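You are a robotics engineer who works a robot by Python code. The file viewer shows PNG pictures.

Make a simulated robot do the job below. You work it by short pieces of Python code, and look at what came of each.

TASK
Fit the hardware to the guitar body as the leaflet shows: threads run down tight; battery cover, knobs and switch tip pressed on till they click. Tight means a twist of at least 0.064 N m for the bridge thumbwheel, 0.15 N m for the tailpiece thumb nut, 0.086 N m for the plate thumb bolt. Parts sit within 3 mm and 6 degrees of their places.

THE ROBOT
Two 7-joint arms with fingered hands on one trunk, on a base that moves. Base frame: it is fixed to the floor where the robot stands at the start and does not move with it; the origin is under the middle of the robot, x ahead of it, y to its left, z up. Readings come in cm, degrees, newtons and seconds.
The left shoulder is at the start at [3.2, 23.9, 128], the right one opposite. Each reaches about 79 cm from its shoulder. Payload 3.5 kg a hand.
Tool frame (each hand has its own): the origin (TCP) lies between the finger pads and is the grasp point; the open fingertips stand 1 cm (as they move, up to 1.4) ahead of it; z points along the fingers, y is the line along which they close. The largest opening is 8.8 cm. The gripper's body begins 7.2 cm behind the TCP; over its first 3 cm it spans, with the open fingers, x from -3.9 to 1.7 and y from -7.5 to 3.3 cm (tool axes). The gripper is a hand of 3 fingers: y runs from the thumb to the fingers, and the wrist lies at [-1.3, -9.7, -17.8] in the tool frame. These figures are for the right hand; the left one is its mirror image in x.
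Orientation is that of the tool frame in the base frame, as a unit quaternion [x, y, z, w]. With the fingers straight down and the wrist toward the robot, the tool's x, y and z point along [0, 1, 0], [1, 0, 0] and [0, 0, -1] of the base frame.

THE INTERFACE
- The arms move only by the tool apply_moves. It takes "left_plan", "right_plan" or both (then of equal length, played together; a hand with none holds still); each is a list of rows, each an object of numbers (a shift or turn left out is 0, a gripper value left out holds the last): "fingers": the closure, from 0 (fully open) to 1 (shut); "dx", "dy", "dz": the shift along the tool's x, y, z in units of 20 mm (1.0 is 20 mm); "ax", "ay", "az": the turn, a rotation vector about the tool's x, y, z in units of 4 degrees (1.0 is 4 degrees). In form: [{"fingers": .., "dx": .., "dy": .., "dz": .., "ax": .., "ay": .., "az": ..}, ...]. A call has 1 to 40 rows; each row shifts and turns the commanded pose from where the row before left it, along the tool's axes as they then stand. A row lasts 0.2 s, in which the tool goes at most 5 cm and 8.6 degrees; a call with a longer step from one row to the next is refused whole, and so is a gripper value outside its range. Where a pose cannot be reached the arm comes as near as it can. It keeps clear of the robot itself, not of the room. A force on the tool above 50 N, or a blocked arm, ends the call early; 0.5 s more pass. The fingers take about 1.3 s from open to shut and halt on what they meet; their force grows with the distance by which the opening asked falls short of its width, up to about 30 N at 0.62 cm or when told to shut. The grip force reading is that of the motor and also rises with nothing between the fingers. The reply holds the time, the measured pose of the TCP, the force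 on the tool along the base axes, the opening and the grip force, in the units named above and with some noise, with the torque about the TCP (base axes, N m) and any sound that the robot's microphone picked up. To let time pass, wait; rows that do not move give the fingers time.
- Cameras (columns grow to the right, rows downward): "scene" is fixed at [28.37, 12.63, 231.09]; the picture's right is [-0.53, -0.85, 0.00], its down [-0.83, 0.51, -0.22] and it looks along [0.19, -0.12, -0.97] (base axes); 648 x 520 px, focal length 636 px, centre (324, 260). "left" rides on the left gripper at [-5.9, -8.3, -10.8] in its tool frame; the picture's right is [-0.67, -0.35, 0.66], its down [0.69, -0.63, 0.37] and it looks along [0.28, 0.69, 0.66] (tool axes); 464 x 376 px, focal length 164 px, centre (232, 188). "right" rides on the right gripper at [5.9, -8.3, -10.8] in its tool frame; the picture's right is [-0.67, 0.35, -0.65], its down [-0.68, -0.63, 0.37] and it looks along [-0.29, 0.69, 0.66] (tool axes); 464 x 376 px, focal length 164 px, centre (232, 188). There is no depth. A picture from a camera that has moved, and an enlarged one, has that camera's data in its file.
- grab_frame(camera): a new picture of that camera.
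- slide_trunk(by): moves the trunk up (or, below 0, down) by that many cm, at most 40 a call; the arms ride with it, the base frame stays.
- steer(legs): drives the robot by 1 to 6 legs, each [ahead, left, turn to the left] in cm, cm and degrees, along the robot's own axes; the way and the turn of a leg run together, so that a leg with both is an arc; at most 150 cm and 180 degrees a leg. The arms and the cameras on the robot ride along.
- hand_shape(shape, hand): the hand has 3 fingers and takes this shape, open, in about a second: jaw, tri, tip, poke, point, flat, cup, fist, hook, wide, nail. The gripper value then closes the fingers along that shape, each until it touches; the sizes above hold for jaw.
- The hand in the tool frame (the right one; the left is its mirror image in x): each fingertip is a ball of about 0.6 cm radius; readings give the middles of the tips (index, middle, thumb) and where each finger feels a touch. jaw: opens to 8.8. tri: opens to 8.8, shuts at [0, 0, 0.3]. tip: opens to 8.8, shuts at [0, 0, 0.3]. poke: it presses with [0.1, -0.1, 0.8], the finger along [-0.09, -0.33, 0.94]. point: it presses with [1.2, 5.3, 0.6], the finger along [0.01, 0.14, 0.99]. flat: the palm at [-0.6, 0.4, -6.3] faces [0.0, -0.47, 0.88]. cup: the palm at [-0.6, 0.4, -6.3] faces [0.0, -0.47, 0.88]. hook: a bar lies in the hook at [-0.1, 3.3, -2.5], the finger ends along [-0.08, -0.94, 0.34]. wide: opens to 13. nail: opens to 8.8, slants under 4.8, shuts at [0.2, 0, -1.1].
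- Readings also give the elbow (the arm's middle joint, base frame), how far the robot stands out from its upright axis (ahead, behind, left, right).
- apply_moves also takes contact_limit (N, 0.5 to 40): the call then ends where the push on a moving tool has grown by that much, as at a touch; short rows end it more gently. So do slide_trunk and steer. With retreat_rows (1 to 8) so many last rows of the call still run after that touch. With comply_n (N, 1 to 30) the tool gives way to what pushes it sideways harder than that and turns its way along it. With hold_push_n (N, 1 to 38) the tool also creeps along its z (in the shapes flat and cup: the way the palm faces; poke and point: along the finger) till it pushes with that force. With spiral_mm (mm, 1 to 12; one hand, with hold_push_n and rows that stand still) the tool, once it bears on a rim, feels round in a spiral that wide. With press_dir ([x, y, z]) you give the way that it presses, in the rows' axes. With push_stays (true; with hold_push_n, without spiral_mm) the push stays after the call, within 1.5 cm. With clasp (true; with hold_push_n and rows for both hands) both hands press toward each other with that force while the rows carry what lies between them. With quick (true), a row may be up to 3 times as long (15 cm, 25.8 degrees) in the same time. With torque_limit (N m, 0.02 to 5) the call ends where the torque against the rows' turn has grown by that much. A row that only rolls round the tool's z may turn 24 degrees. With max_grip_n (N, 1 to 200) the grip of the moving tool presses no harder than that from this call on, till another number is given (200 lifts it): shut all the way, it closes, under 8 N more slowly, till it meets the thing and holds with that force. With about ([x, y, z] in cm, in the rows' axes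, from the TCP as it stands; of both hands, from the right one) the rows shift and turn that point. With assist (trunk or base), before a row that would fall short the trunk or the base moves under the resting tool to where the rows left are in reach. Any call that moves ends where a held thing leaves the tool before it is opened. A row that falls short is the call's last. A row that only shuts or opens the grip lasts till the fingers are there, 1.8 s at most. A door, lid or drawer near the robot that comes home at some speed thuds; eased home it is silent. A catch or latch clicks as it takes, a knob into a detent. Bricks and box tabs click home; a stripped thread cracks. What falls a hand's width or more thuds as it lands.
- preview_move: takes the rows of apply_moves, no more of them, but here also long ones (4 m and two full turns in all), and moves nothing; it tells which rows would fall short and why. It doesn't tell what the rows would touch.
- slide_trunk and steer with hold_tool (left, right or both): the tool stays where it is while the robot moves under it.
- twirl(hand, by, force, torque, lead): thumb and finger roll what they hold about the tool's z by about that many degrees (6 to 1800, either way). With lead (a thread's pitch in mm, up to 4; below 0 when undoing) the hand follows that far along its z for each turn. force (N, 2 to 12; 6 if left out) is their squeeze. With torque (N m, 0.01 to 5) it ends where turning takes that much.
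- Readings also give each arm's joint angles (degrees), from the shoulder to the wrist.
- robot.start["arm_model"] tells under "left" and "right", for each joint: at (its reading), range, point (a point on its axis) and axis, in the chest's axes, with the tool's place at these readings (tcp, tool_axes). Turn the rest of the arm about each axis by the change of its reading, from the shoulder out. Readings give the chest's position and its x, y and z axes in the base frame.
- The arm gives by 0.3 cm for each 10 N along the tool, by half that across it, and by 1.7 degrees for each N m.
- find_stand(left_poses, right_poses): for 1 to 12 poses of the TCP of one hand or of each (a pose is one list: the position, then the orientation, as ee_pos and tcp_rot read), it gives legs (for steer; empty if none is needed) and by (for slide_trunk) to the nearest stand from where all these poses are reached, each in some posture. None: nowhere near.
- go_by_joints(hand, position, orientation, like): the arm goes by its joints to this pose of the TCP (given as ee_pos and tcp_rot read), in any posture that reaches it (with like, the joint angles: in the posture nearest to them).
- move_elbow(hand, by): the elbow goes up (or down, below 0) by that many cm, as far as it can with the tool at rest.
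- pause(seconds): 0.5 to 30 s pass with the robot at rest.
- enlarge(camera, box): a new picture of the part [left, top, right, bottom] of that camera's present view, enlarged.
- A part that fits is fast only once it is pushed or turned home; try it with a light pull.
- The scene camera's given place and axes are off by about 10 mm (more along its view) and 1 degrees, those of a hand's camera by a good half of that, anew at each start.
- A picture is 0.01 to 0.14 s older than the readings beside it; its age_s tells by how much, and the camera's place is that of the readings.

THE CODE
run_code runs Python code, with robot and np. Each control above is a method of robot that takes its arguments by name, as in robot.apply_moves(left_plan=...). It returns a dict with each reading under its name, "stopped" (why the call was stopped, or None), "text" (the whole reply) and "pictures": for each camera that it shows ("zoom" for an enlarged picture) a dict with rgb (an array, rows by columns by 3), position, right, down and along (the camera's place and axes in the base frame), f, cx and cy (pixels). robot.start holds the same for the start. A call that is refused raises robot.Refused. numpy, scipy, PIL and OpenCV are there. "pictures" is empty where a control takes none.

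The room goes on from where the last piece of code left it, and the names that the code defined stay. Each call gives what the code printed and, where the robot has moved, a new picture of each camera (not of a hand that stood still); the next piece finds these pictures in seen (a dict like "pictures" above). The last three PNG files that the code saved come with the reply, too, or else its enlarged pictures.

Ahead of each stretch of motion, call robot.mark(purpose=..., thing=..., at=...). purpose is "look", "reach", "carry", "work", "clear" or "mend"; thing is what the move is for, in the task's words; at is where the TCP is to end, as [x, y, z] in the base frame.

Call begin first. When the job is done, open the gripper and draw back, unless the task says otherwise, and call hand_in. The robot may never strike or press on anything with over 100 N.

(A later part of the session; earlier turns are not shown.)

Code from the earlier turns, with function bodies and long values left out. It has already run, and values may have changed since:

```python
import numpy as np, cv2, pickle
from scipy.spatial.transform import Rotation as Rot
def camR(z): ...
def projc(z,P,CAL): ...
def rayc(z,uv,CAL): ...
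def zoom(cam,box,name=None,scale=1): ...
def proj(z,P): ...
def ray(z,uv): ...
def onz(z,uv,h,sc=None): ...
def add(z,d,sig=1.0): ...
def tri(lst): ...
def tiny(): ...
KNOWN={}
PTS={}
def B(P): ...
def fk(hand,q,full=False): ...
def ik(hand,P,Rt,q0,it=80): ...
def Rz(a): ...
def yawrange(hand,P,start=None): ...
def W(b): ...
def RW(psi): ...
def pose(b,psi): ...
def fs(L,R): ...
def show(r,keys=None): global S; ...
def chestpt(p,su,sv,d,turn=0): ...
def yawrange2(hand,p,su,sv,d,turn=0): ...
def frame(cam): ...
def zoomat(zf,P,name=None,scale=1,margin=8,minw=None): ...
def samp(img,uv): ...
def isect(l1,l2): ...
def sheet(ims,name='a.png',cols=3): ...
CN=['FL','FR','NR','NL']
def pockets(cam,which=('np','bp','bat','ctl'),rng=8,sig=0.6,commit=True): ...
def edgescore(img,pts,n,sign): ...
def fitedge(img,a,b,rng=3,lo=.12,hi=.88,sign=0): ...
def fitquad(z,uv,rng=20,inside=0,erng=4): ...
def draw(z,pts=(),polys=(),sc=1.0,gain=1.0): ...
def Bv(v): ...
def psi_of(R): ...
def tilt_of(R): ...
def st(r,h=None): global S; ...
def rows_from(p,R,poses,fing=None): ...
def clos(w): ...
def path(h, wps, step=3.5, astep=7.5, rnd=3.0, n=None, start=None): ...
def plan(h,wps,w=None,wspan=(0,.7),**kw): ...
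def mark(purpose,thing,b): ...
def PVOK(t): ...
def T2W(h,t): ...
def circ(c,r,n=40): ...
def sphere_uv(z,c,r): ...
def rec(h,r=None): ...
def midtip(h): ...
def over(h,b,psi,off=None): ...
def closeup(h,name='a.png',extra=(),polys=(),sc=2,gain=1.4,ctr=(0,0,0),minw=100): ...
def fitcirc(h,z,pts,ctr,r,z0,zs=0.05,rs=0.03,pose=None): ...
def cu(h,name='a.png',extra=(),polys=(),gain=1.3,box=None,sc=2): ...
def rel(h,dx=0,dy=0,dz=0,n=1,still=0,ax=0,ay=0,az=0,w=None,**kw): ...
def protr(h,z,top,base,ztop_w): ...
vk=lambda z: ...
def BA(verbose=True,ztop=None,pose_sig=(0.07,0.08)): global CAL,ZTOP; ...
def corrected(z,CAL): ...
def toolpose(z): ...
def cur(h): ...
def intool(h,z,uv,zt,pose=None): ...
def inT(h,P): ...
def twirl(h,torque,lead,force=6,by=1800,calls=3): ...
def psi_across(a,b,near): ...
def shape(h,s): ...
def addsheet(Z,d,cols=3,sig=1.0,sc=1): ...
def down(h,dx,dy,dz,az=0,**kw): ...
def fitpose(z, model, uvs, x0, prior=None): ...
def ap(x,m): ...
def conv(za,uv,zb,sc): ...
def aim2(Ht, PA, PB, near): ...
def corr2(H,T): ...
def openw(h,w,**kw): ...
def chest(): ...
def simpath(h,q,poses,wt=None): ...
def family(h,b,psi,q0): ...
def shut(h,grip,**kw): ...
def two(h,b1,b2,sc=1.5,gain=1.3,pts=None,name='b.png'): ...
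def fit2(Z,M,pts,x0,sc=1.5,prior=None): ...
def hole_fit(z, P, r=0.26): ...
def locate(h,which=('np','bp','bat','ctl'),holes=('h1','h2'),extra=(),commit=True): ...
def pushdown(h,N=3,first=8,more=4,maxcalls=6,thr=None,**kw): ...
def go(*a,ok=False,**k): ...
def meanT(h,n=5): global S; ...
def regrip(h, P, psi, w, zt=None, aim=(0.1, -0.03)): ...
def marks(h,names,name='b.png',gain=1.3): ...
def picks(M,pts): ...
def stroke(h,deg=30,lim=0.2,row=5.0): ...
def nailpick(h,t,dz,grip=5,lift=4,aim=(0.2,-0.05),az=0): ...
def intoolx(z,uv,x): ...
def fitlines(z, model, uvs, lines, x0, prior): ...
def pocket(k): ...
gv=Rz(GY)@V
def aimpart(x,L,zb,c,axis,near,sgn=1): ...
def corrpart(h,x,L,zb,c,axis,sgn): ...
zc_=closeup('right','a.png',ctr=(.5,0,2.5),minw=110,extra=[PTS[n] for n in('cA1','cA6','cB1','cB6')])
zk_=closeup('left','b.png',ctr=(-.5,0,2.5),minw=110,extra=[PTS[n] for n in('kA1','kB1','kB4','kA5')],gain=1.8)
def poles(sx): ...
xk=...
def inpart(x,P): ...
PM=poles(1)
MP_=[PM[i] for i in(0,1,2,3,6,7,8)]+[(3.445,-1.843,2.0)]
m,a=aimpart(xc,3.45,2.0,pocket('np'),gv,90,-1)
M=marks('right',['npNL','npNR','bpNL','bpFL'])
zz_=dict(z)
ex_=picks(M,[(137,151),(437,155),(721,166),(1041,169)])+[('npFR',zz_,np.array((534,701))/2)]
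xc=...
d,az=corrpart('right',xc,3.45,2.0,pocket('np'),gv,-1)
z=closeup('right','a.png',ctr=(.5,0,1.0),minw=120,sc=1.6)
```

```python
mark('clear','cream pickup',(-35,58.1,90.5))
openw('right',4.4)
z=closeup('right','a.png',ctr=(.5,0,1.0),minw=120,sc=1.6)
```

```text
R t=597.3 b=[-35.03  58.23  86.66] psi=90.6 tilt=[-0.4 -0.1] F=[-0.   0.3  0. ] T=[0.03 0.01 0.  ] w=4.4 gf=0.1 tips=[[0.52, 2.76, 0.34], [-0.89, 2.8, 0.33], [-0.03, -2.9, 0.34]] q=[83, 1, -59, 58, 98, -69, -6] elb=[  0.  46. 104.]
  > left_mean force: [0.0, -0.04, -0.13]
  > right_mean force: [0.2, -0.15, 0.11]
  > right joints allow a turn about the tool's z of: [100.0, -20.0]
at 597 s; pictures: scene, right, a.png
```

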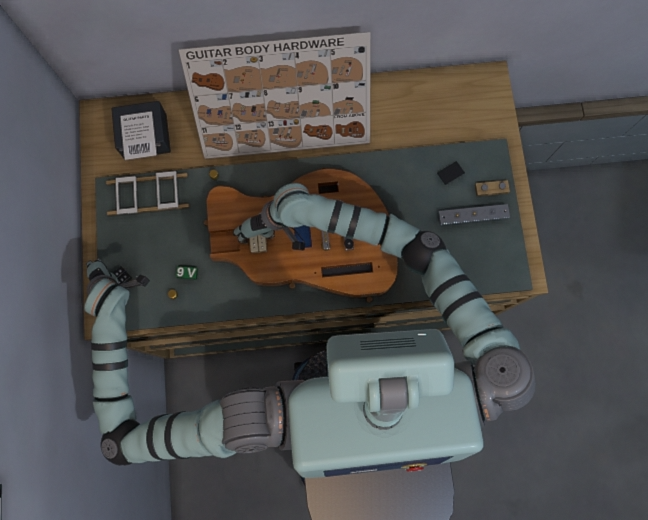

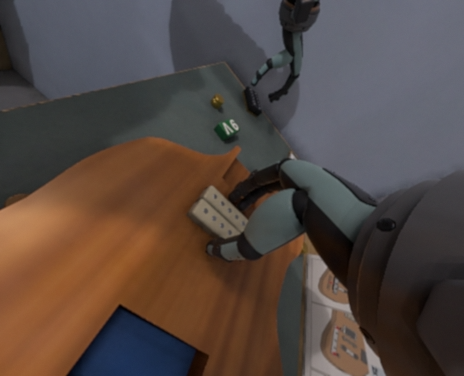

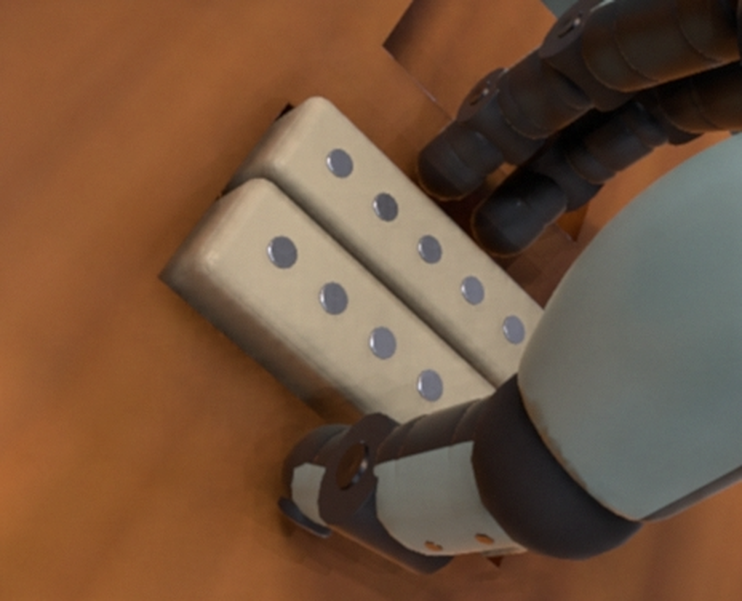

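```python
MP2=[PM[i] for i in(0,1,2,3,4,6,7,8,9)]
xc2=fitpose(z,MP2,[(339,163),(385,207),(429,249),(472,290),(513,329),(282,252),(333,298),(382,343),(429,385)],[-.1,-.12,.2,0,0,0],[1,.05,.5,3,3,5])
print('rim z_tool ~1.05; pocket corners',intool('right',z,(289,102),1.05),intool('right',z,(158,277),1.05),intool('right',z,(496,567),1.05))
for n in('cov1','cov2','cov3','cov4'): print(n,B(PTS[n]))
zs2=zoom('scene',[425,150,485,198],None,1.5); draw(zs2,sc=1.5,gain=1.8).save('c.png')
```

```text
pose [-0.101 -0.069  0.16  -0.008  0.539  0.443] sd [0.024 0.035 0.047 0.636 0.54  0.319] res [-0.1 -0.5 -0.1 -0.4  0.1 -0.  -0.1  0.   0.   0.4 -0.2  0.  -0.   0.2  0.1 -0.1  0.3  0.4]
rim z_tool ~1.05; pocket corners [3.441 1.866 1.05 ] [ 3.501 -2.01   1.05 ] [-3.53  -2.123  1.05 ]
cov1 [10.444 71.159 82.273]
cov2 [15.731 73.87  82.061]
cov3 [17.404 70.668 81.82 ]
cov4 [12.08  67.887 82.361]
at 597 s; pictures: c.png
```

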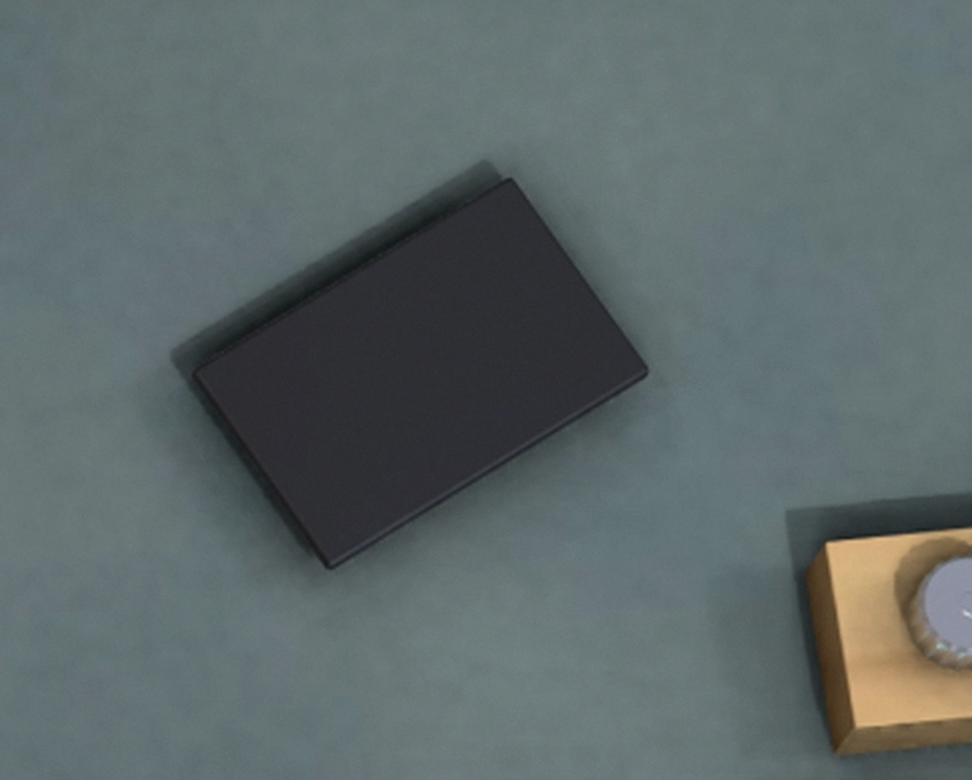

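```python
cv=np.array([onz(zs2,u,82.27) for u in[(193,371),(511,178),(649,372),(330,568)]]); cV=B(cv.mean(0)); ps=psi_across(cv[0]+cv[3],cv[1]+cv[2],0); print(cV,ps,np.linalg.norm(cv[0]-cv[1]),np.linalg.norm(cv[1]-cv[2]))
b=B(cur('right')[0]); go('right',[(b[0],b[1],90.5,90)],step=3)
shape('right','nail')
xy=over('right',cV,ps,(0.15,-0.05))
mark('reach','battery cover',(*xy,84))
go('right',[(xy[0]-3,xy[1]-1,91,ps+4),(*xy,87,ps),(*xy,84,ps)],w=4.6)
mark('reach','black pickup',(-69.8,51.8,83.3))
down('left',xk[0]-0.15,xk[1]+0.1,xk[2]+0.08,az=xk[5])
shut('left',12)
mark('carry','black pickup',(-69.8,51.8,86))
rel('left',dz=-2.7,n=3)
z=closeup('left','a.png',ctr=(-.5,0,0.5),minw=120,gain=1.8)
```

```text
[13.88  70.816 82.27 ] 26.191995872157378 5.921032435169629 3.721188676284357
R t=598.4 b=[-34.88  58.07  90.3 ] psi=90.1 tilt=[-0.3 -0.1] F=[0.  0.1 0. ] T=[ 0.   -0.01 -0.01] w=4.33 gf=0.1 tips=[[0.52, 2.76, 0.34], [-0.89, 2.8, 0.33], [-0.03, -2.9, 0.34]] q=[86, 3, -58, 61, 100, -73, -1] elb=[  1.  47. 106.]
  > right joints allow a turn about the tool's z of: [100.0, -30.0]
R t=599.3 b=[-34.89  58.04  90.27] psi=90.2 tilt=[-0.3 -0.2] F=[-0.5  0.4  0.3] T=[-0.03 -0.01  0.  ] w=8.26 gf=0.0 tips=[[-0.03, 4.82, 0.17], [-0.86, -0.35, -3.75], [-0.01, -5.03, 0.06]] q=[86, 3, -58, 61, 100, -73, -1] elb=[  1.  47. 106.]
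R t=603.4 b=[14.03 70.97 84.3 ] psi=26.3 tilt=[0.2 0.2] F=[ 0.  -1.2 -0.3] T=[-0.    0.01 -0.01] w=4.44 gf=0.1 tips=[[-0.03, 2.89, -1.12], [-0.77, -0.25, -3.97], [0.01, -2.84, -1.09]] q=[55, 63, -49, 89, 83, -57, 26] elb=[ 33.  38. 105.]
  > right joints allow a turn about the tool's z of: [100.0, -90.0]
L t=604.4 b=[-69.65  51.93  83.39] psi=37.1 tilt=[0.1 0.1] F=[ 0.  -0.1  0.2] T=[ 0.03 -0.01 -0.02] w=5.15 gf=0.1 tips=[[-0.51, 3.12, 0.44], [0.91, 3.12, 0.28], [0.05, -3.13, 0.3]] q=[-5, 58, 20, 106, 63, -85, 65] elb=[-63.  15.  97.]
  > left joints allow a turn about the tool's z of: [280.0, -70.0]
L t=606.0 b=[-69.67  51.91  83.37] psi=37.1 tilt=[0.1 0.1] F=[ 0.5  1.  -0.7] T=[ 0.01  0.02 -0.02] w=3.23 gf=11.7 tips=[[-0.5, 2.08, 0.25], [1.04, 2.2, 0.23], [-0.07, -2.37, 0.42]] q=[-5, 58, 20, 106, 63, -85, 65] elb=[-63.  15.  97.]
  > left_mean force: [0.24, 0.05, 0.15]
  > left_touch: [[-0.53, 1.85, 0.3], [0.97, 1.75, 0.31], [-0.05, -2.03, 0.31]]
  > right_mean force: [0.05, -0.02, 0.12]
  > left joints allow a turn about the tool's z of: [280.0, -70.0]
L t=606.9 b=[-69.52  51.87  86.01] psi=37.0 tilt=[-0.1  0.2] F=[-0.  -0.4 -1.5] T=[-0.   -0.02 -0.01] w=3.19 gf=12.4 tips=[[-0.5, 2.08, 0.25], [1.04, 2.2, 0.23], [-0.07, -2.37, 0.42]] q=[-5, 61, 23, 108, 67, -89, 67] elb=[-64.  15.  98.]
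  > left_touch: [[-0.51, 1.81, 0.27], [1.01, 1.82, 0.35], [0.08, -1.95, 0.39]]
  > left joints allow a turn about the tool's z of: [150.0, -60.0]
at 607 s; pictures: scene, right, left, a.png
```

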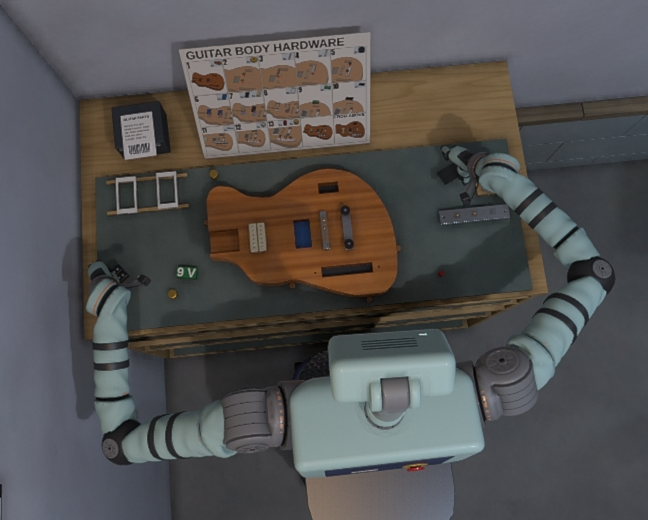

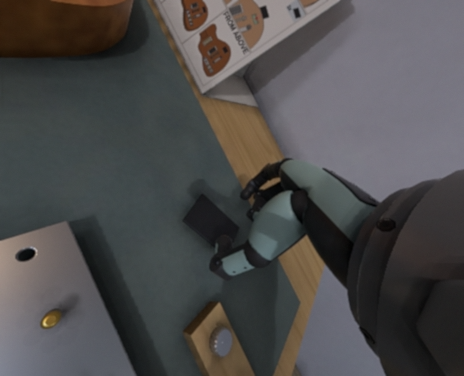

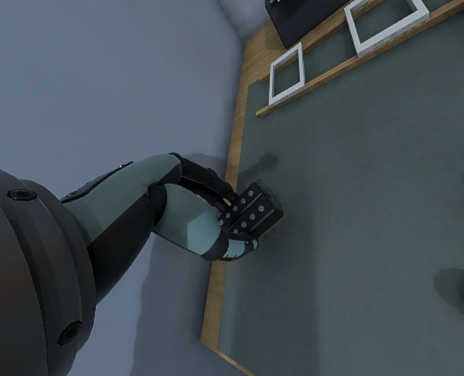

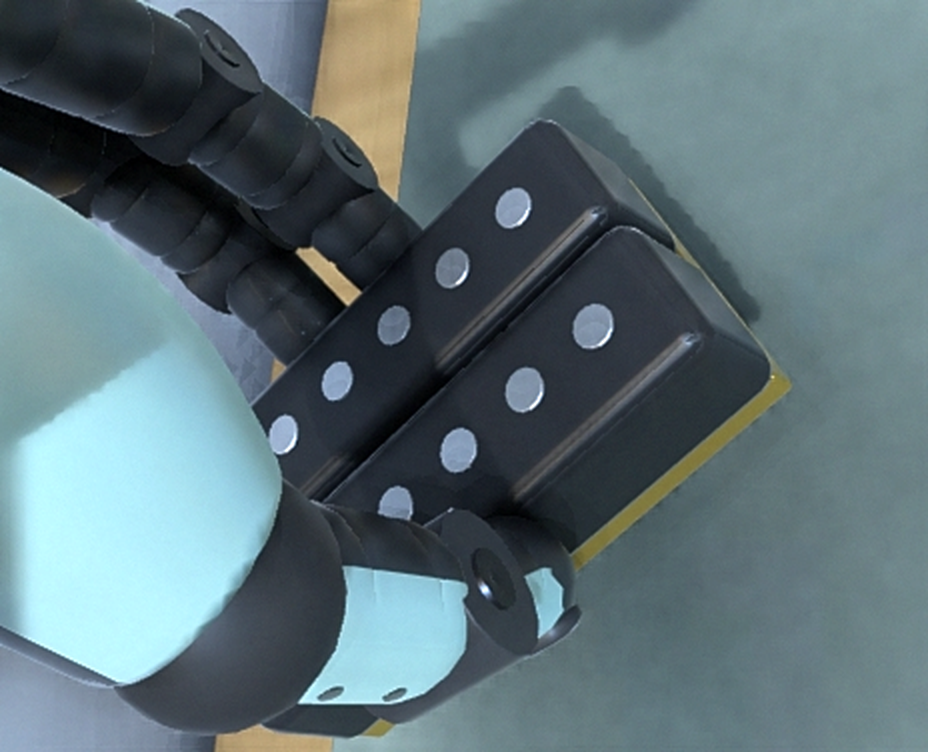

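```python
PL=poles(-1); ML_=[PL[i] for i in(0,1,2,3,4,6,7,8)]+[(-3.436,-1.849,2.0)]
xk=fitpose(z,ML_,[(513,208),(452,268),(393,325),(337,381),(283,434),(593,326),(525,389),(458,450),(792,383)],[.1,-.1,-.1,0,0,0],[1,.05,.15,3,3,5])
m,a=aimpart(xk,3.45,2.0,pocket('bp'),gv,-90,1); print(m,a)
mark('carry','black pickup',(m[0],m[1],m[2]+.8))
go('left',[(-68,52.2,92,30),(m[0]-3,m[1],92,a+3),(m[0],m[1],m[2]+.8,a)],rnd=3)
z=closeup('left','a.png',ctr=(-.5,0,1.2),minw=120,gain=1.5,polys=[np.array([PTS['bp'+c] for c in CN])])
M=marks('left',['bpNR','bpNL','bN','bpFL'])
```

```text
pose [ 0.244 -0.133 -0.068 -0.38  -0.464  0.257] sd [0.015 0.025 0.034 0.556 0.457 0.286] res [ 0.2 -0.4  0.2 -0.3  0.3  0.1  0.1 -0.  -0.1  0.2  0.1 -0.  -0.4  0.2  0.2  0.1 -0.6  0. ]
[-24.17   57.996  87.386] -89.91137006581663
L t=612.1 b=[-24.45  58.32  88.16] psi=-89.8 tilt=[-0.1 -0.2] F=[-0.4  0.5 -1.3] T=[0.   0.01 0.02] w=3.19 gf=11.8 tips=[[-0.5, 2.08, 0.25], [1.04, 2.2, 0.23], [-0.07, -2.37, 0.42]] q=[49, 40, -27, 102, 113, -102, -6] elb=[-52.  39.  97.]
  > left_touch: [[-0.44, 1.85, 0.32], [0.93, 1.76, 0.27], [0.07, -2.0, 0.24]]
  > left joints allow a turn about the tool's z of: [80.0, -110.0]
at 612 s; pictures: scene, left, a.png, b.png
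```

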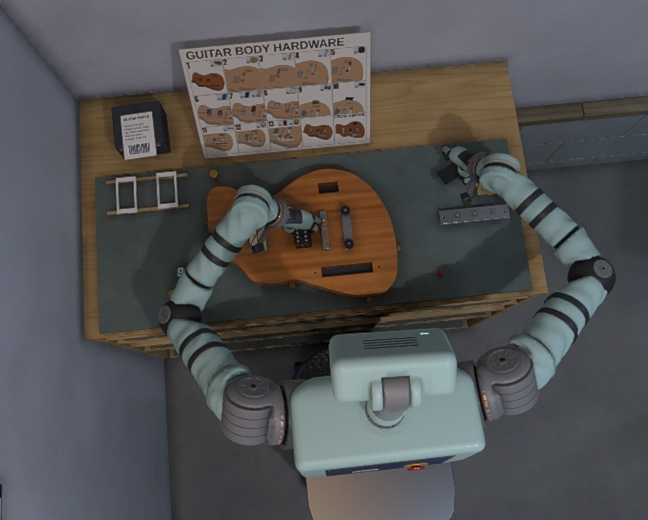

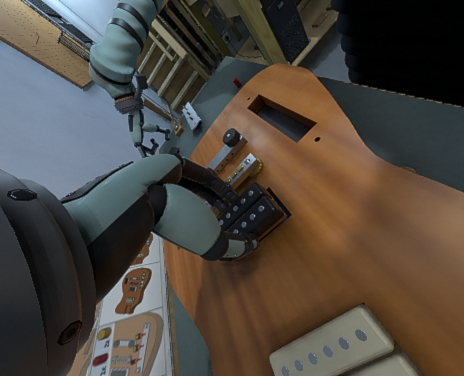

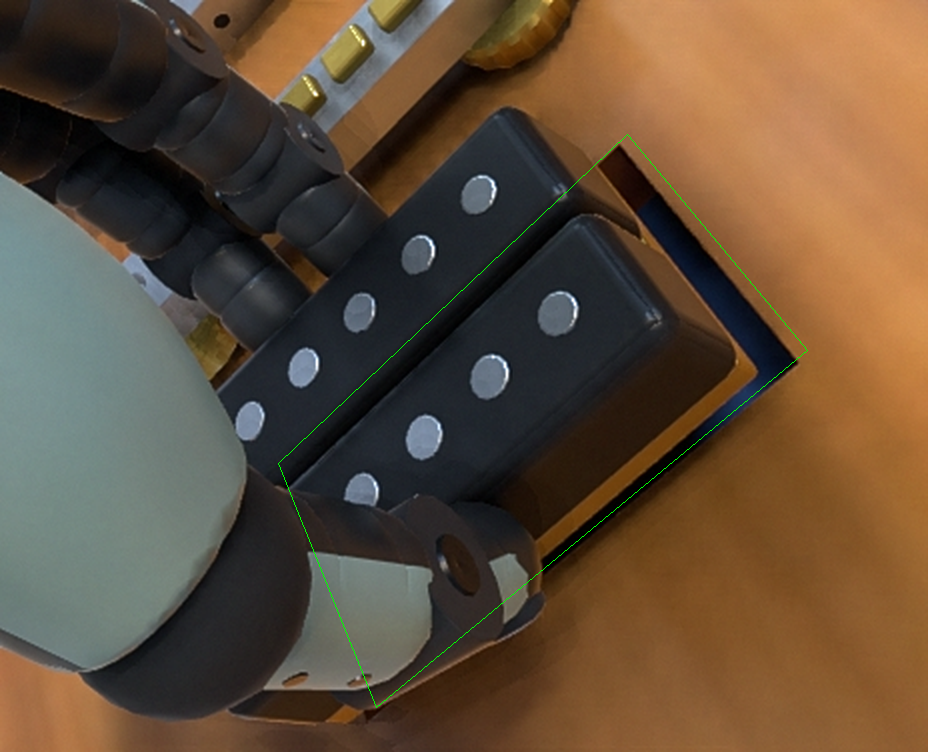

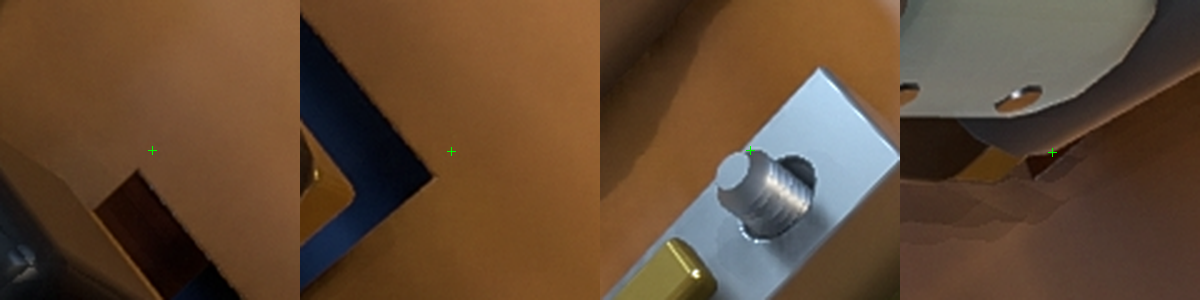

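```python
locate('left',which=('ctl',),extra=picks(M,[(138,168),(437,177),(733,171),(1030,181)]))
xk=fitpose(z,ML_,[(479,194),(418,254),(359,312),(303,367),(249,421),(558,313),(489,376),(424,437),(758,375)],[.2,-.1,-.1,0,0,0],[1,.05,.1,3,3,5])
d,az=corrpart('left',xk,3.45,2.0,pocket('bp'),gv,1)
assert np.abs(d[:2]).max()<.6 and abs(az)<3
mark('carry','black pickup',(-24.17,58,86.45))
down('left',d[0],d[1],d[2]-0.2,az=az)
pushdown('left',3,first=10,more=3,maxcalls=3)
z=closeup('left','a.png',ctr=(-.5,0,1.0),minw=120,sc=1.6,gain=1.5)
```

```text
locate left 10 corr [ 0.118 -0.111  0.062  0.109  0.03   0.001] res {'bpNR': 1.4, 'bpNL': 1.0, 'bN': 0.7, 'bpFL': 1.6, 'ctlFL': 0.3, 'ctlFR': 0.5, 'ctlNR': 0.3, 'ctlNL': 0.2, 'h1': 0.7, 'h2': 0.1}
pose [ 0.242 -0.154 -0.085  0.488 -0.358  0.535] sd [0.015 0.024 0.033 0.55  0.454 0.284] res [ 0.7  0.2  0.4  0.2  0.4 -0.   0.   0.1 -0.3 -0.3  0.1  0.2 -0.1  0.3 -0.7 -0.  -0.5 -0.9]
corr [-0.157  0.244  0.713] -0.2345070733384773
L t=612.8 b=[-24.12  58.1   87.66] psi=-89.9 tilt=[-0.1 -0.2] F=[ 0.1 -0.4 -1.5] T=[ 0.02 -0.01  0.02] w=3.19 gf=11.5 tips=[[-0.5, 2.08, 0.25], [1.04, 2.2, 0.23], [-0.07, -2.37, 0.42]] q=[48, 40, -27, 102, 113, -101, -7] elb=[-52.  39.  96.]
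  > left_touch: [[-0.53, 1.79, 0.32], [1.0, 1.78, 0.33], [-0.01, -1.9, 0.33]]
  > left joints allow a turn about the tool's z of: [90.0, -110.0]
L t=616.6 b=[-24.14  58.07  86.59] psi=-89.9 tilt=[-0.1 -0.2] F=[0.1 0.6 3.1] T=[-0.02 -0.03  0.03] w=3.23 gf=11.8 tips=[[-0.5, 2.08, 0.25], [1.04, 2.2, 0.23], [-0.07, -2.37, 0.42]] q=[47, 39, -27, 102, 111, -101, -8] elb=[-52.  39.  95.]
  > left_mean force: [0.48, -0.04, 2.21]
  > left_touch: [[-0.55, 1.77, 0.42], [0.91, 1.72, 0.34], [-0.08, -2.05, 0.29]]
  > right_mean force: [-0.03, 0.17, 0.0]
  > left joints allow a turn about the tool's z of: [230.0, -110.0]
at 617 s; pictures: scene, left, a.png
```

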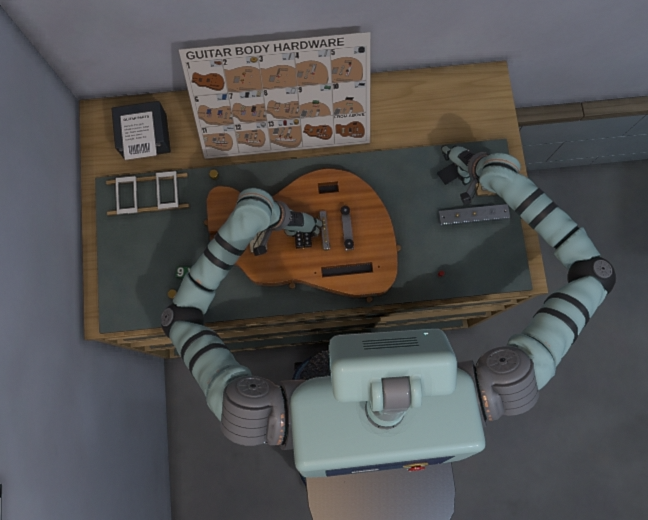

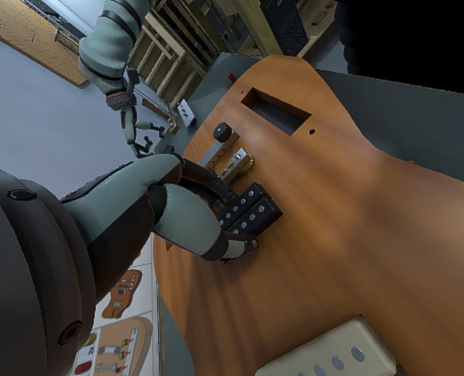

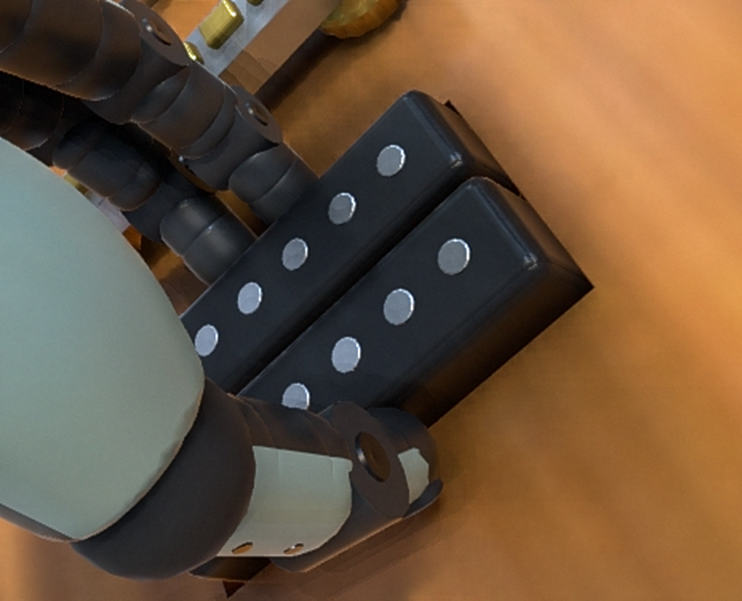

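```python
mark('clear','black pickup',(-24.2,58.1,90.5))
openw('left',3.9)
z=closeup('left','a.png',ctr=(-.5,0,1.0),minw=120,sc=1.6,gain=1.5)
for n in('r1FL','r1FR','r1NR','r1NL','r2FL','r2NL','r2NR'): KNOWN[n]=(np.array([0,0,82.65]),np.array([1e3,1e3,0.08]))
KNOWN['r2FR']=KNOWN['r1FL']; sd=BA(False)
for n in('r1FL','r1FR','r1NR','r1NL','r2FL','r2FR','r2NR','r2NL'): print(n,B(PTS[n]))
c1=B(np.mean([PTS['r1'+c] for c in CN],0)); c2=B(np.mean([PTS['r2'+c] for c in CN],0))
def pv(h,wps):
    rows,_=plan(h,wps,step=6,astep=12); t=robot.preview_move(**{h+'_plan':rows[:40]})['text']; print(wps[-1],len(rows),t.split('\n'+h+' fingertips')[0][:420])
for c in(c2,c1):
    for ps in(-90,90): pv('left',[(-24.2,58,91,-90),(c[0]+3,c[1]-2,91,ps),(c[0],c[1],82.6,ps)])
pv('left',[(-24.2,58,91,-90),(-45,62,91,0),(-50,65,91,90),(-35,58.2,91,90),(-35,58.2,86.5,90)])
pv('left',[(-24.2,58,91,-90),(-45,62,91,0),(-50,65,91,90),(-24.2,58.2,91,90),(-24.2,58.2,86.5,90)])
```

```text
L t=617.7 b=[-24.16  58.07  86.58] psi=-89.9 tilt=[-0.1 -0.2] F=[-0.6 -0.5  2.3] T=[-0.02  0.04  0.  ] w=3.89 gf=0.1 tips=[[-0.54, 2.4, 0.3], [1.03, 2.52, 0.3], [0.11, -2.65, 0.24]] q=[47, 39, -27, 102, 111, -101, -8] elb=[-52.  39.  95.]
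  > left_mean force: [0.1, 0.54, 2.49]
  > left_touch: [[-0.82, 2.5, 1.04], [0.58, 2.45, 0.96], [-0.19, -3.0, 0.87]]
  > right_mean force: [-0.01, 0.18, -0.26]
  > left joints allow a turn about the tool's z of: [230.0, -110.0]
r1FL [-68.814  77.792  82.633]
r1FR [-64.052  77.774  82.652]
r1NR [-64.072  68.602  82.632]
r1NL [-68.839  68.678  82.602]
r2FL [-58.88   78.09   82.653]
r2FR [-53.975  78.099  82.65 ]
r2NR [-53.963  68.902  82.631]
r2NL [-58.863  68.988  82.67 ]
(np.float64(-56.42031368577003), np.float64(73.51988869576279), 82.6, -90) 10 left hand would fall short: row 8, 9, 10 (row 8: the arm is stretched; short by 3.6 cm and 0.0 degrees; the last pose is in reach with the trunk moved by -10.0 cm; with assist the robot looks for a place from which the rows are in reach)
(np.float64(-56.42031368577003), np.float64(73.51988869576279), 82.6, 90) 19 every row is in reach
(np.float64(-66.44427294887713), np.float64(73.21133668803301), 82.6, -90) 11 left hand would fall short: row 8, 9, 10, 11 (row 8: the arm is stretched; short by 4.3 cm and 0.0 degrees; no clear posture reaches the last pose from here; it does with the base 10.0 cm ahead and 0.0 to the left and the trunk moved by -15.0; with assist the robot looks for a place from which the rows are in reach)
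(np.float64(-66.44427294887713), np.float64(73.21133668803301), 82.6, 90) 19 every row is in reach
(-35, 58.2, 86.5, 90) 21 left hand would fall short: row 19, 20, 21 (row 19: joint 3, 7 at its end (1 is at the shoulder); short by 3.0 cm and 1.0 degrees; another posture of the arm reaches the last pose; with assist the robot looks for a place from which the rows are in reach)
(-24.2, 58.2, 86.5, 90) 23 left hand would fall short: row 22, 23 (row 22: the arm would meet the robot's body; short by 1.6 cm and 0.0 degrees; another posture of the arm reaches the last pose; with assist the robot looks for a place from which the rows are in reach)
at 618 s; pictures: scene, left, a.png
```

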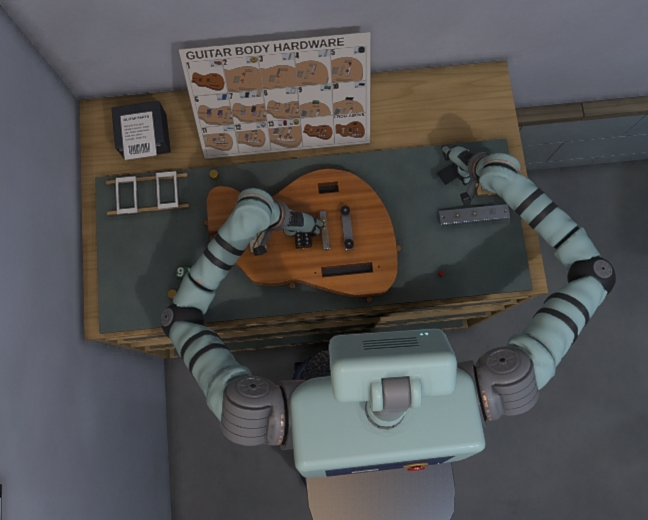

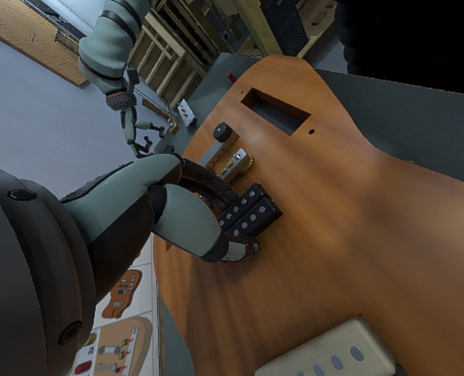

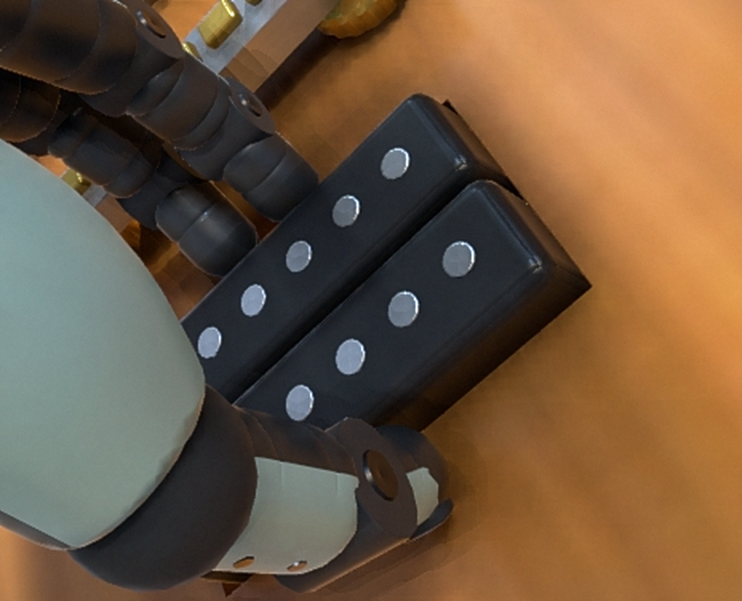

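```python
b=B(cur('left')[0]); go('left',[(b[0]-.15,b[1],90.5,-90)],step=3)
shape('left','tip')
ps=psi_across(PTS['r2NL']+PTS['r2NR'],PTS['r2FL']+PTS['r2FR'],90); print(ps)
xy=over('left',c2,ps,(0,-0.05))
mark('reach','pickup ring',(*xy,85.2))
go('left',[(xy[0]+3,xy[1]-2,91,ps-10),(*xy,88,ps),(*xy,85.2,ps)],w=6.0)
R2=np.array([PTS['r2'+c] for c in CN])
z=closeup('left','a.png',ctr=(-.5,0,2.5),minw=140,polys=[R2],gain=1.1)
```

```text
L t=619.0 b=[-24.13  58.09  90.34] psi=-89.7 tilt=[-0.   0.2] F=[-0.  -0.7  0.5] T=[0.01 0.   0.  ] w=3.99 gf=0.0 tips=[[-0.42, 2.52, 0.3], [0.87, 2.54, 0.31], [0.09, -2.7, 0.24]] q=[51, 42, -28, 104, 116, -102, -4] elb=[-53.  40.  98.]
  > left joints allow a turn about the tool's z of: [80.0, -120.0]
L t=619.9 b=[-24.13  58.1   90.34] psi=-89.7 tilt=[-0.   0.2] F=[0.3 0.7 0. ] T=[-0.04 -0.01  0.  ] w=8.77 gf=0.1 tips=[[-0.08, 4.97, 0.13], [0.79, -0.39, -3.51], [0.05, -5.04, 0.08]] q=[51, 42, -28, 104, 116, -102, -4] elb=[-53.  40.  98.]
90.09454724857424
L t=626.4 b=[-56.52  73.26  85.22] psi=90.1 tilt=[ 0.1 -0.2] F=[ 0.3  0.6 -0.6] T=[ 0.01  0.04 -0.01] w=6.29 gf=0.1 tips=[[0.0, 3.64, 0.42], [0.76, -0.35, -4.01], [0.0, -3.68, 0.24]] q=[62, 42, -29, 55, 64, -128, 142] elb=[-51.  43. 102.]
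  > left joints allow a turn about the tool's z of: [140.0, -20.0]
at 626 s; pictures: scene, left, a.png
```

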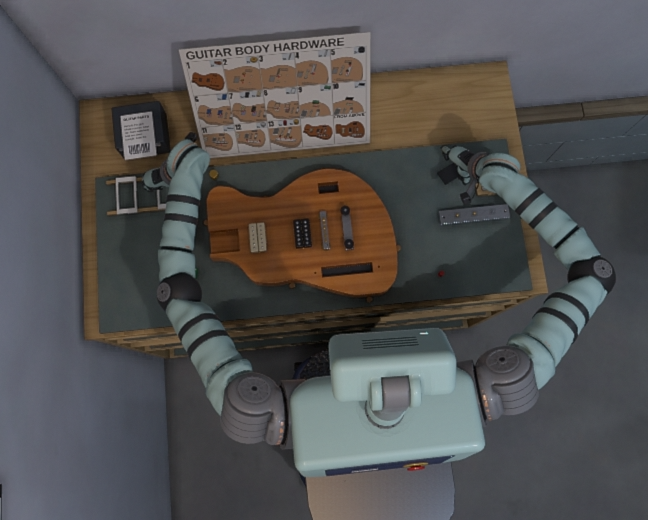

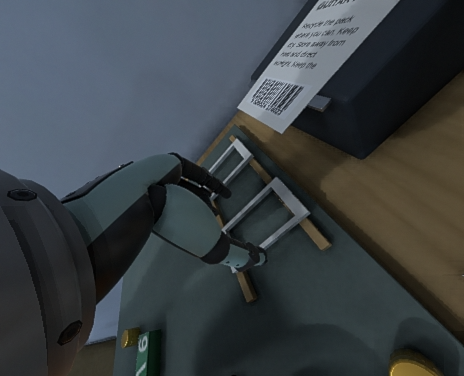

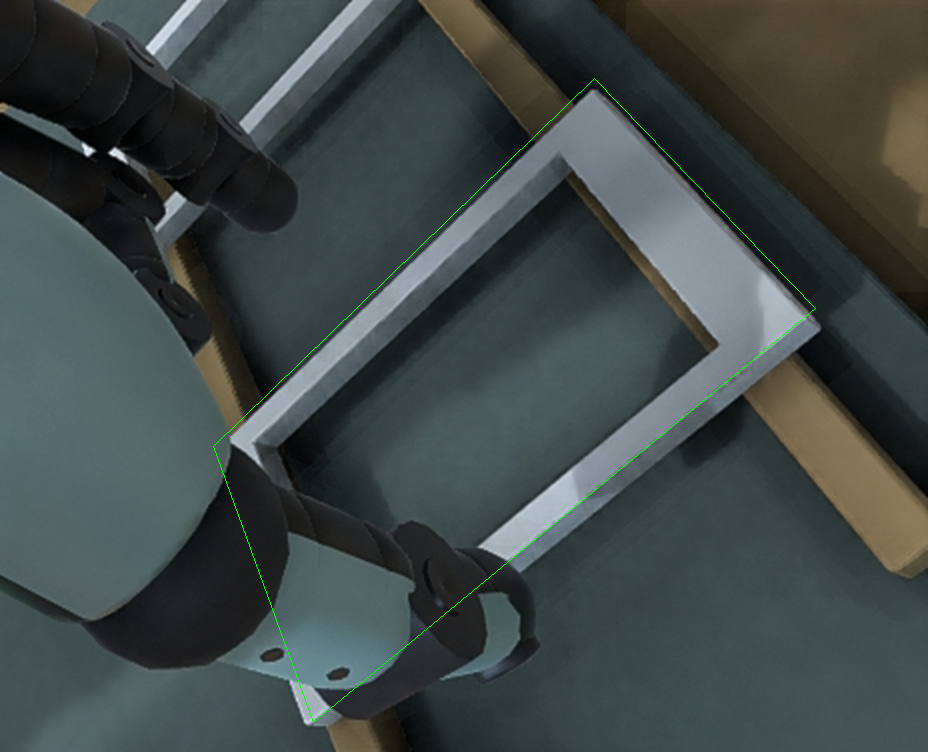

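```python
zr2_=z; add(zr2_,dict(r2FL=(592,89),r2FR=(806,316),r2NR=(305,723)),1.0)
zb=zoom('left',[225,0,385,165],None,1.6); draw(zb,sc=1.6,gain=1.3).save('b.png')
zb2=zoom('scene',[100,90,190,170],None,1.3); draw(zb2,sc=1.3,gain=1.3).save('c.png')
KNOWN={k:v for k,v in KNOWN.items() if not k.startswith('r1') and not k.startswith('r2') or k=='r2FR'}; sd=BA(False)
for n in('r1FL','r1FR','r1NR','r1NL','r2FL','r2FR','r2NR','r2NL'): print(n,B(PTS[n]),sd[n])
zt=inT('left',PTS['r2FL'])[2]
for uv,dz in [((592,89),0),((806,316),0),((305,723),0),((561,153),0),((719,345),0),((254,445),0),((821,327),.5),((821,327),.6)]: print(intool('left',zr2_,uv,zt+dz))
```

```text
r1FL [-68.807  77.769  82.571] [0.103 0.068 0.083]
r1FR [-64.048  77.733  82.605] [0.072 0.06  0.07 ]
r1NR [-64.062  68.589  82.573] [0.095 0.074 0.088]
r1NL [-68.833  68.675  82.534] [0.092 0.062 0.079]
r2FL [-58.822  78.022  82.617] [0.076 0.067 0.098]
r2FR [-53.957  78.039  82.655] [0.062 0.058 0.075]
r2NR [-53.976  68.864  82.624] [0.052 0.054 0.091]
r2NL [-58.818  68.942  82.689] [0.084 0.09  0.124]
[-4.712  2.272  2.598]
[-4.718 -2.538  2.598]
[ 4.46  -2.494  2.598]
[-3.724  1.797  2.598]
[-3.683 -2.116  2.598]
[3.461 1.787 2.598]
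[-4.725 -2.55   3.098]
[-4.718 -2.508  3.198]
at 626 s; pictures: b.png, c.png
```

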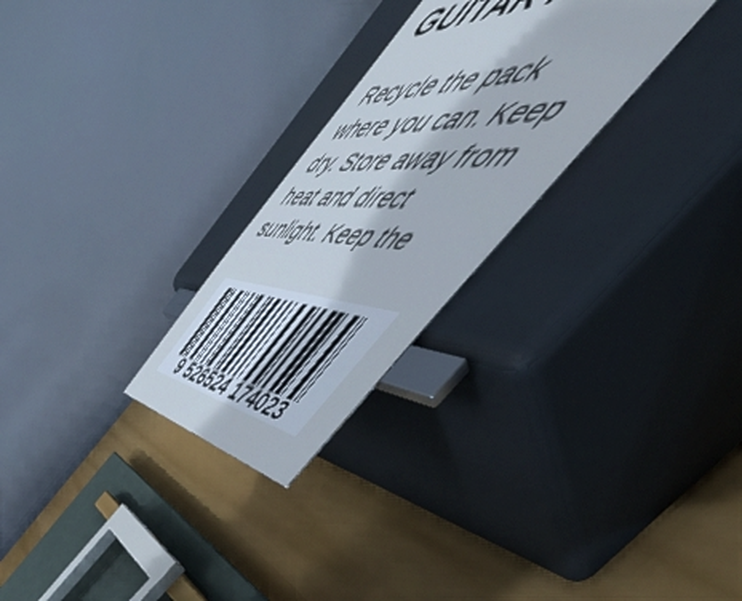

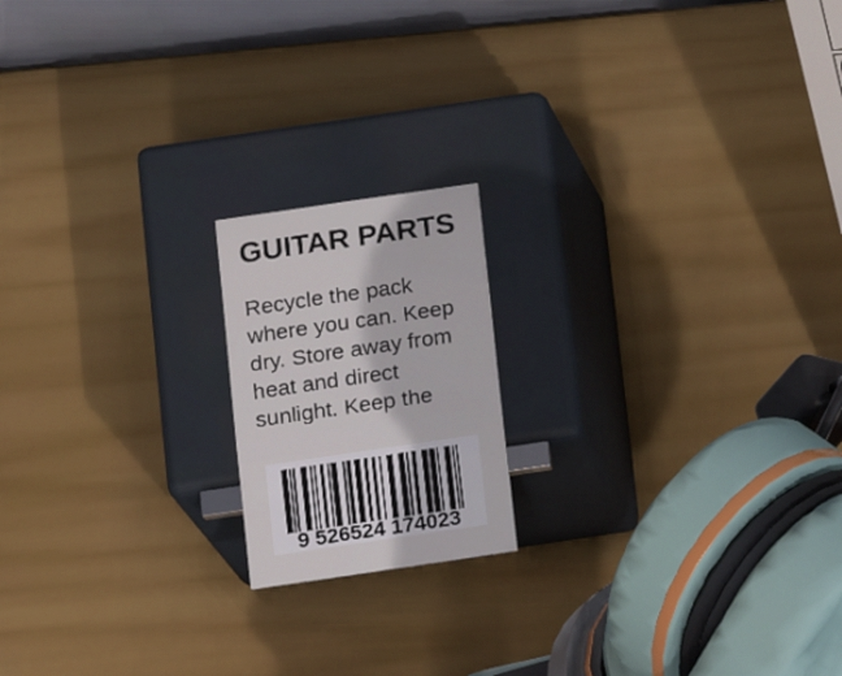

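```python
for a_,b_ in[((125,394),(251,589)),((287,488),(517,551)),((515,365),(573,428))]: print(B(tri([(zb,np.array(a_)/1.6),(zb2,np.array(b_)/1.3)])))
mark('reach','pickup ring',(-56.4,73.45,82.65))
down('left',-0.13,-0.14+0.03,zt+0.26-0.3)
shut('left',6)
mark('carry','pickup ring',(-56.4,73.45,85))
rel('left',dz=-2.4,n=3)
z=closeup('left','a.png',ctr=(-.5,0,0.3),minw=140,gain=1.1)
```

```text
[-65.014  80.328  87.475]
[-57.445  80.743  87.434]
[-55.718  84.322  87.287]
L t=627.7 b=[-56.36  73.65  82.58] psi=90.1 tilt=[ 0.1 -0.2] F=[0.1 0.3 1.2] T=[-0.01 -0.04 -0.01] w=6.29 gf=0.0 tips=[[0.0, 3.64, 0.42], [0.76, -0.35, -4.01], [0.0, -3.68, 0.24]] q=[62, 40, -31, 51, 60, -122, 140] elb=[-50.  43. 101.]
  > left joints allow a turn about the tool's z of: [140.0, -20.0]
L t=629.8 b=[-56.36  73.66  82.59] psi=90.1 tilt=[ 0.1 -0.1] F=[-1.1  0.8  0.5] T=[ 0.04 -0.02  0.04] w=4.2 gf=6.2 tips=[[-0.01, 2.62, 0.36], [0.8, -0.31, -4.72], [-0.08, -3.04, 0.31]] q=[62, 40, -31, 52, 60, -122, 140] elb=[-50.  43. 101.]
  > left_mean force: [0.18, -0.06, -0.01]
  > left_touch: [[-0.08, 2.19, 0.39], -, [0.0, -2.58, 0.25]]
  > right_mean force: [-0.03, 0.16, -0.11]
  > left joints allow a turn about the tool's z of: [140.0, -20.0]
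L t=631.5 b=[-56.35  73.76  85.13] psi=90.1 tilt=[ 0.1 -0.2] F=[ 0.5  0.9 -0.3] T=[0.01 0.03 0.  ] w=4.22 gf=6.5 tips=[[-0.01, 2.62, 0.36], [0.79, -0.16, -4.9], [-0.02, -3.03, 0.32]] q=[63, 41, -29, 54, 63, -127, 141] elb=[-50.  43. 102.]
  > left_touch: [[-0.02, 2.24, 0.34], -, [0.02, -2.59, 0.29]]
  > left joints allow a turn about the tool's z of: [140.0, -20.0]
at 632 s; pictures: scene, left, a.png
```

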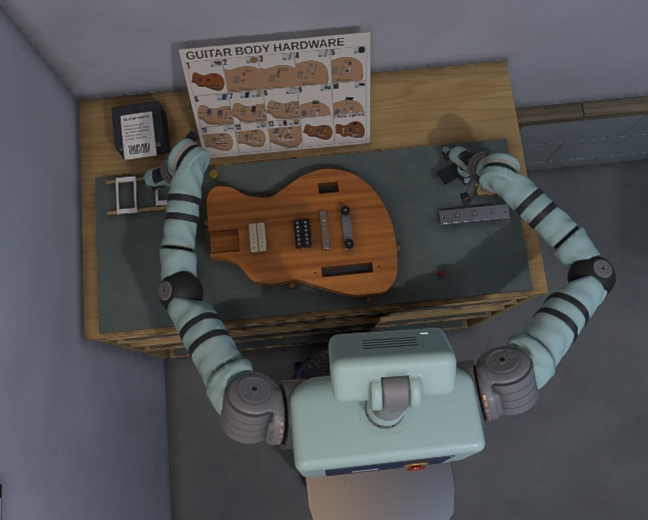

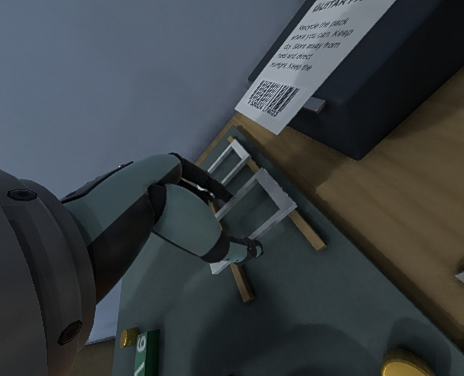

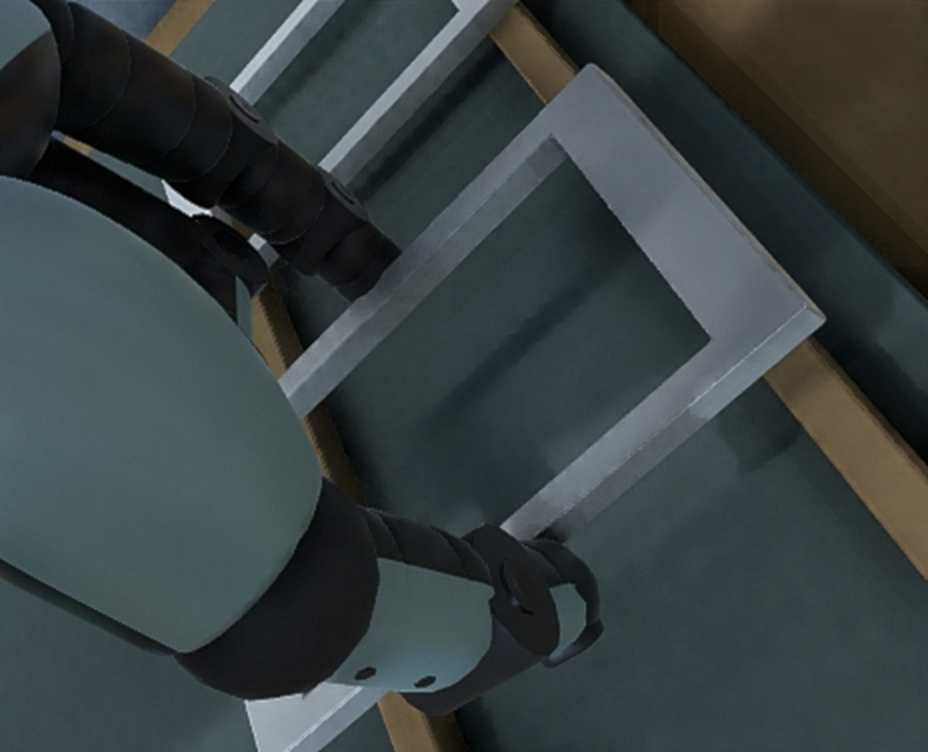

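```python
MRg=[(-4.59,2.405,0),(-4.59,-2.405,0),(-4.59,-2.405,.52),(-3.59,1.96,0),(-3.59,-1.96,0)]
eR=((-4.59,2.405,0),(4.59,2.405,0)); eEnd=((4.59,2.405,0),(4.59,-2.405,0)); eNt=((-4.59,-2.405,0),(4.59,-2.405,0))
xr=fitlines(z,MRg,[(588,63),(807,305),(827,319),(552,135),(711,339)],[(*eR,(277,382)),(*eEnd,(252,725)),(*eNt,(330,717))],[0,-.2,.05,0,0,0],[1,.05,.15,3,8,4])
m,a=aimpart(xr,4.5,.52,pocket('bp')+[0,0,.9],gv,-90,1); print(m,a)
mark('carry','pickup ring',(m[0],m[1],m[2]+.8))
go('left',[(-54,71,91,75),(m[0]-3,m[1]+1,91,a+5),(m[0],m[1],m[2]+.8,a)],rnd=3)
z=closeup('left','a.png',ctr=(0,0,.8),minw=150,gain=1.3)
M=marks('left',['bpNR','bpNL','bN'])
```

```text
pose [ 0.051 -0.212  0.055 -0.078 -0.234 -0.018] sd [0.014 0.028 0.036 0.453 0.385 0.221] res [ 0.2  0.1 -0.4  0.4 -0.8  0.3  0.1 -0.6  0.9 -0.7  0.  -0.1  0.3]
[-24.065  58.175  86.931] -90.18827217486682
L t=638.1 b=[-24.21  58.    87.74] psi=-90.2 tilt=[-0.1 -0. ] F=[ 0.3 -0.5 -0.2] T=[ 0.01  0.02 -0.01] w=4.21 gf=5.8 tips=[[-0.01, 2.62, 0.36], [0.79, -0.16, -4.9], [-0.02, -3.03, 0.32]] q=[49, 41, -28, 103, 113, -100, -7] elb=[-52.  39.  97.]
  > left_touch: [[-0.02, 2.25, 0.45], -, [-0.04, -2.5, 0.29]]
  > left joints allow a turn about the tool's z of: [90.0, -110.0]
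at 638 s; pictures: scene, left, a.png, b.png
```

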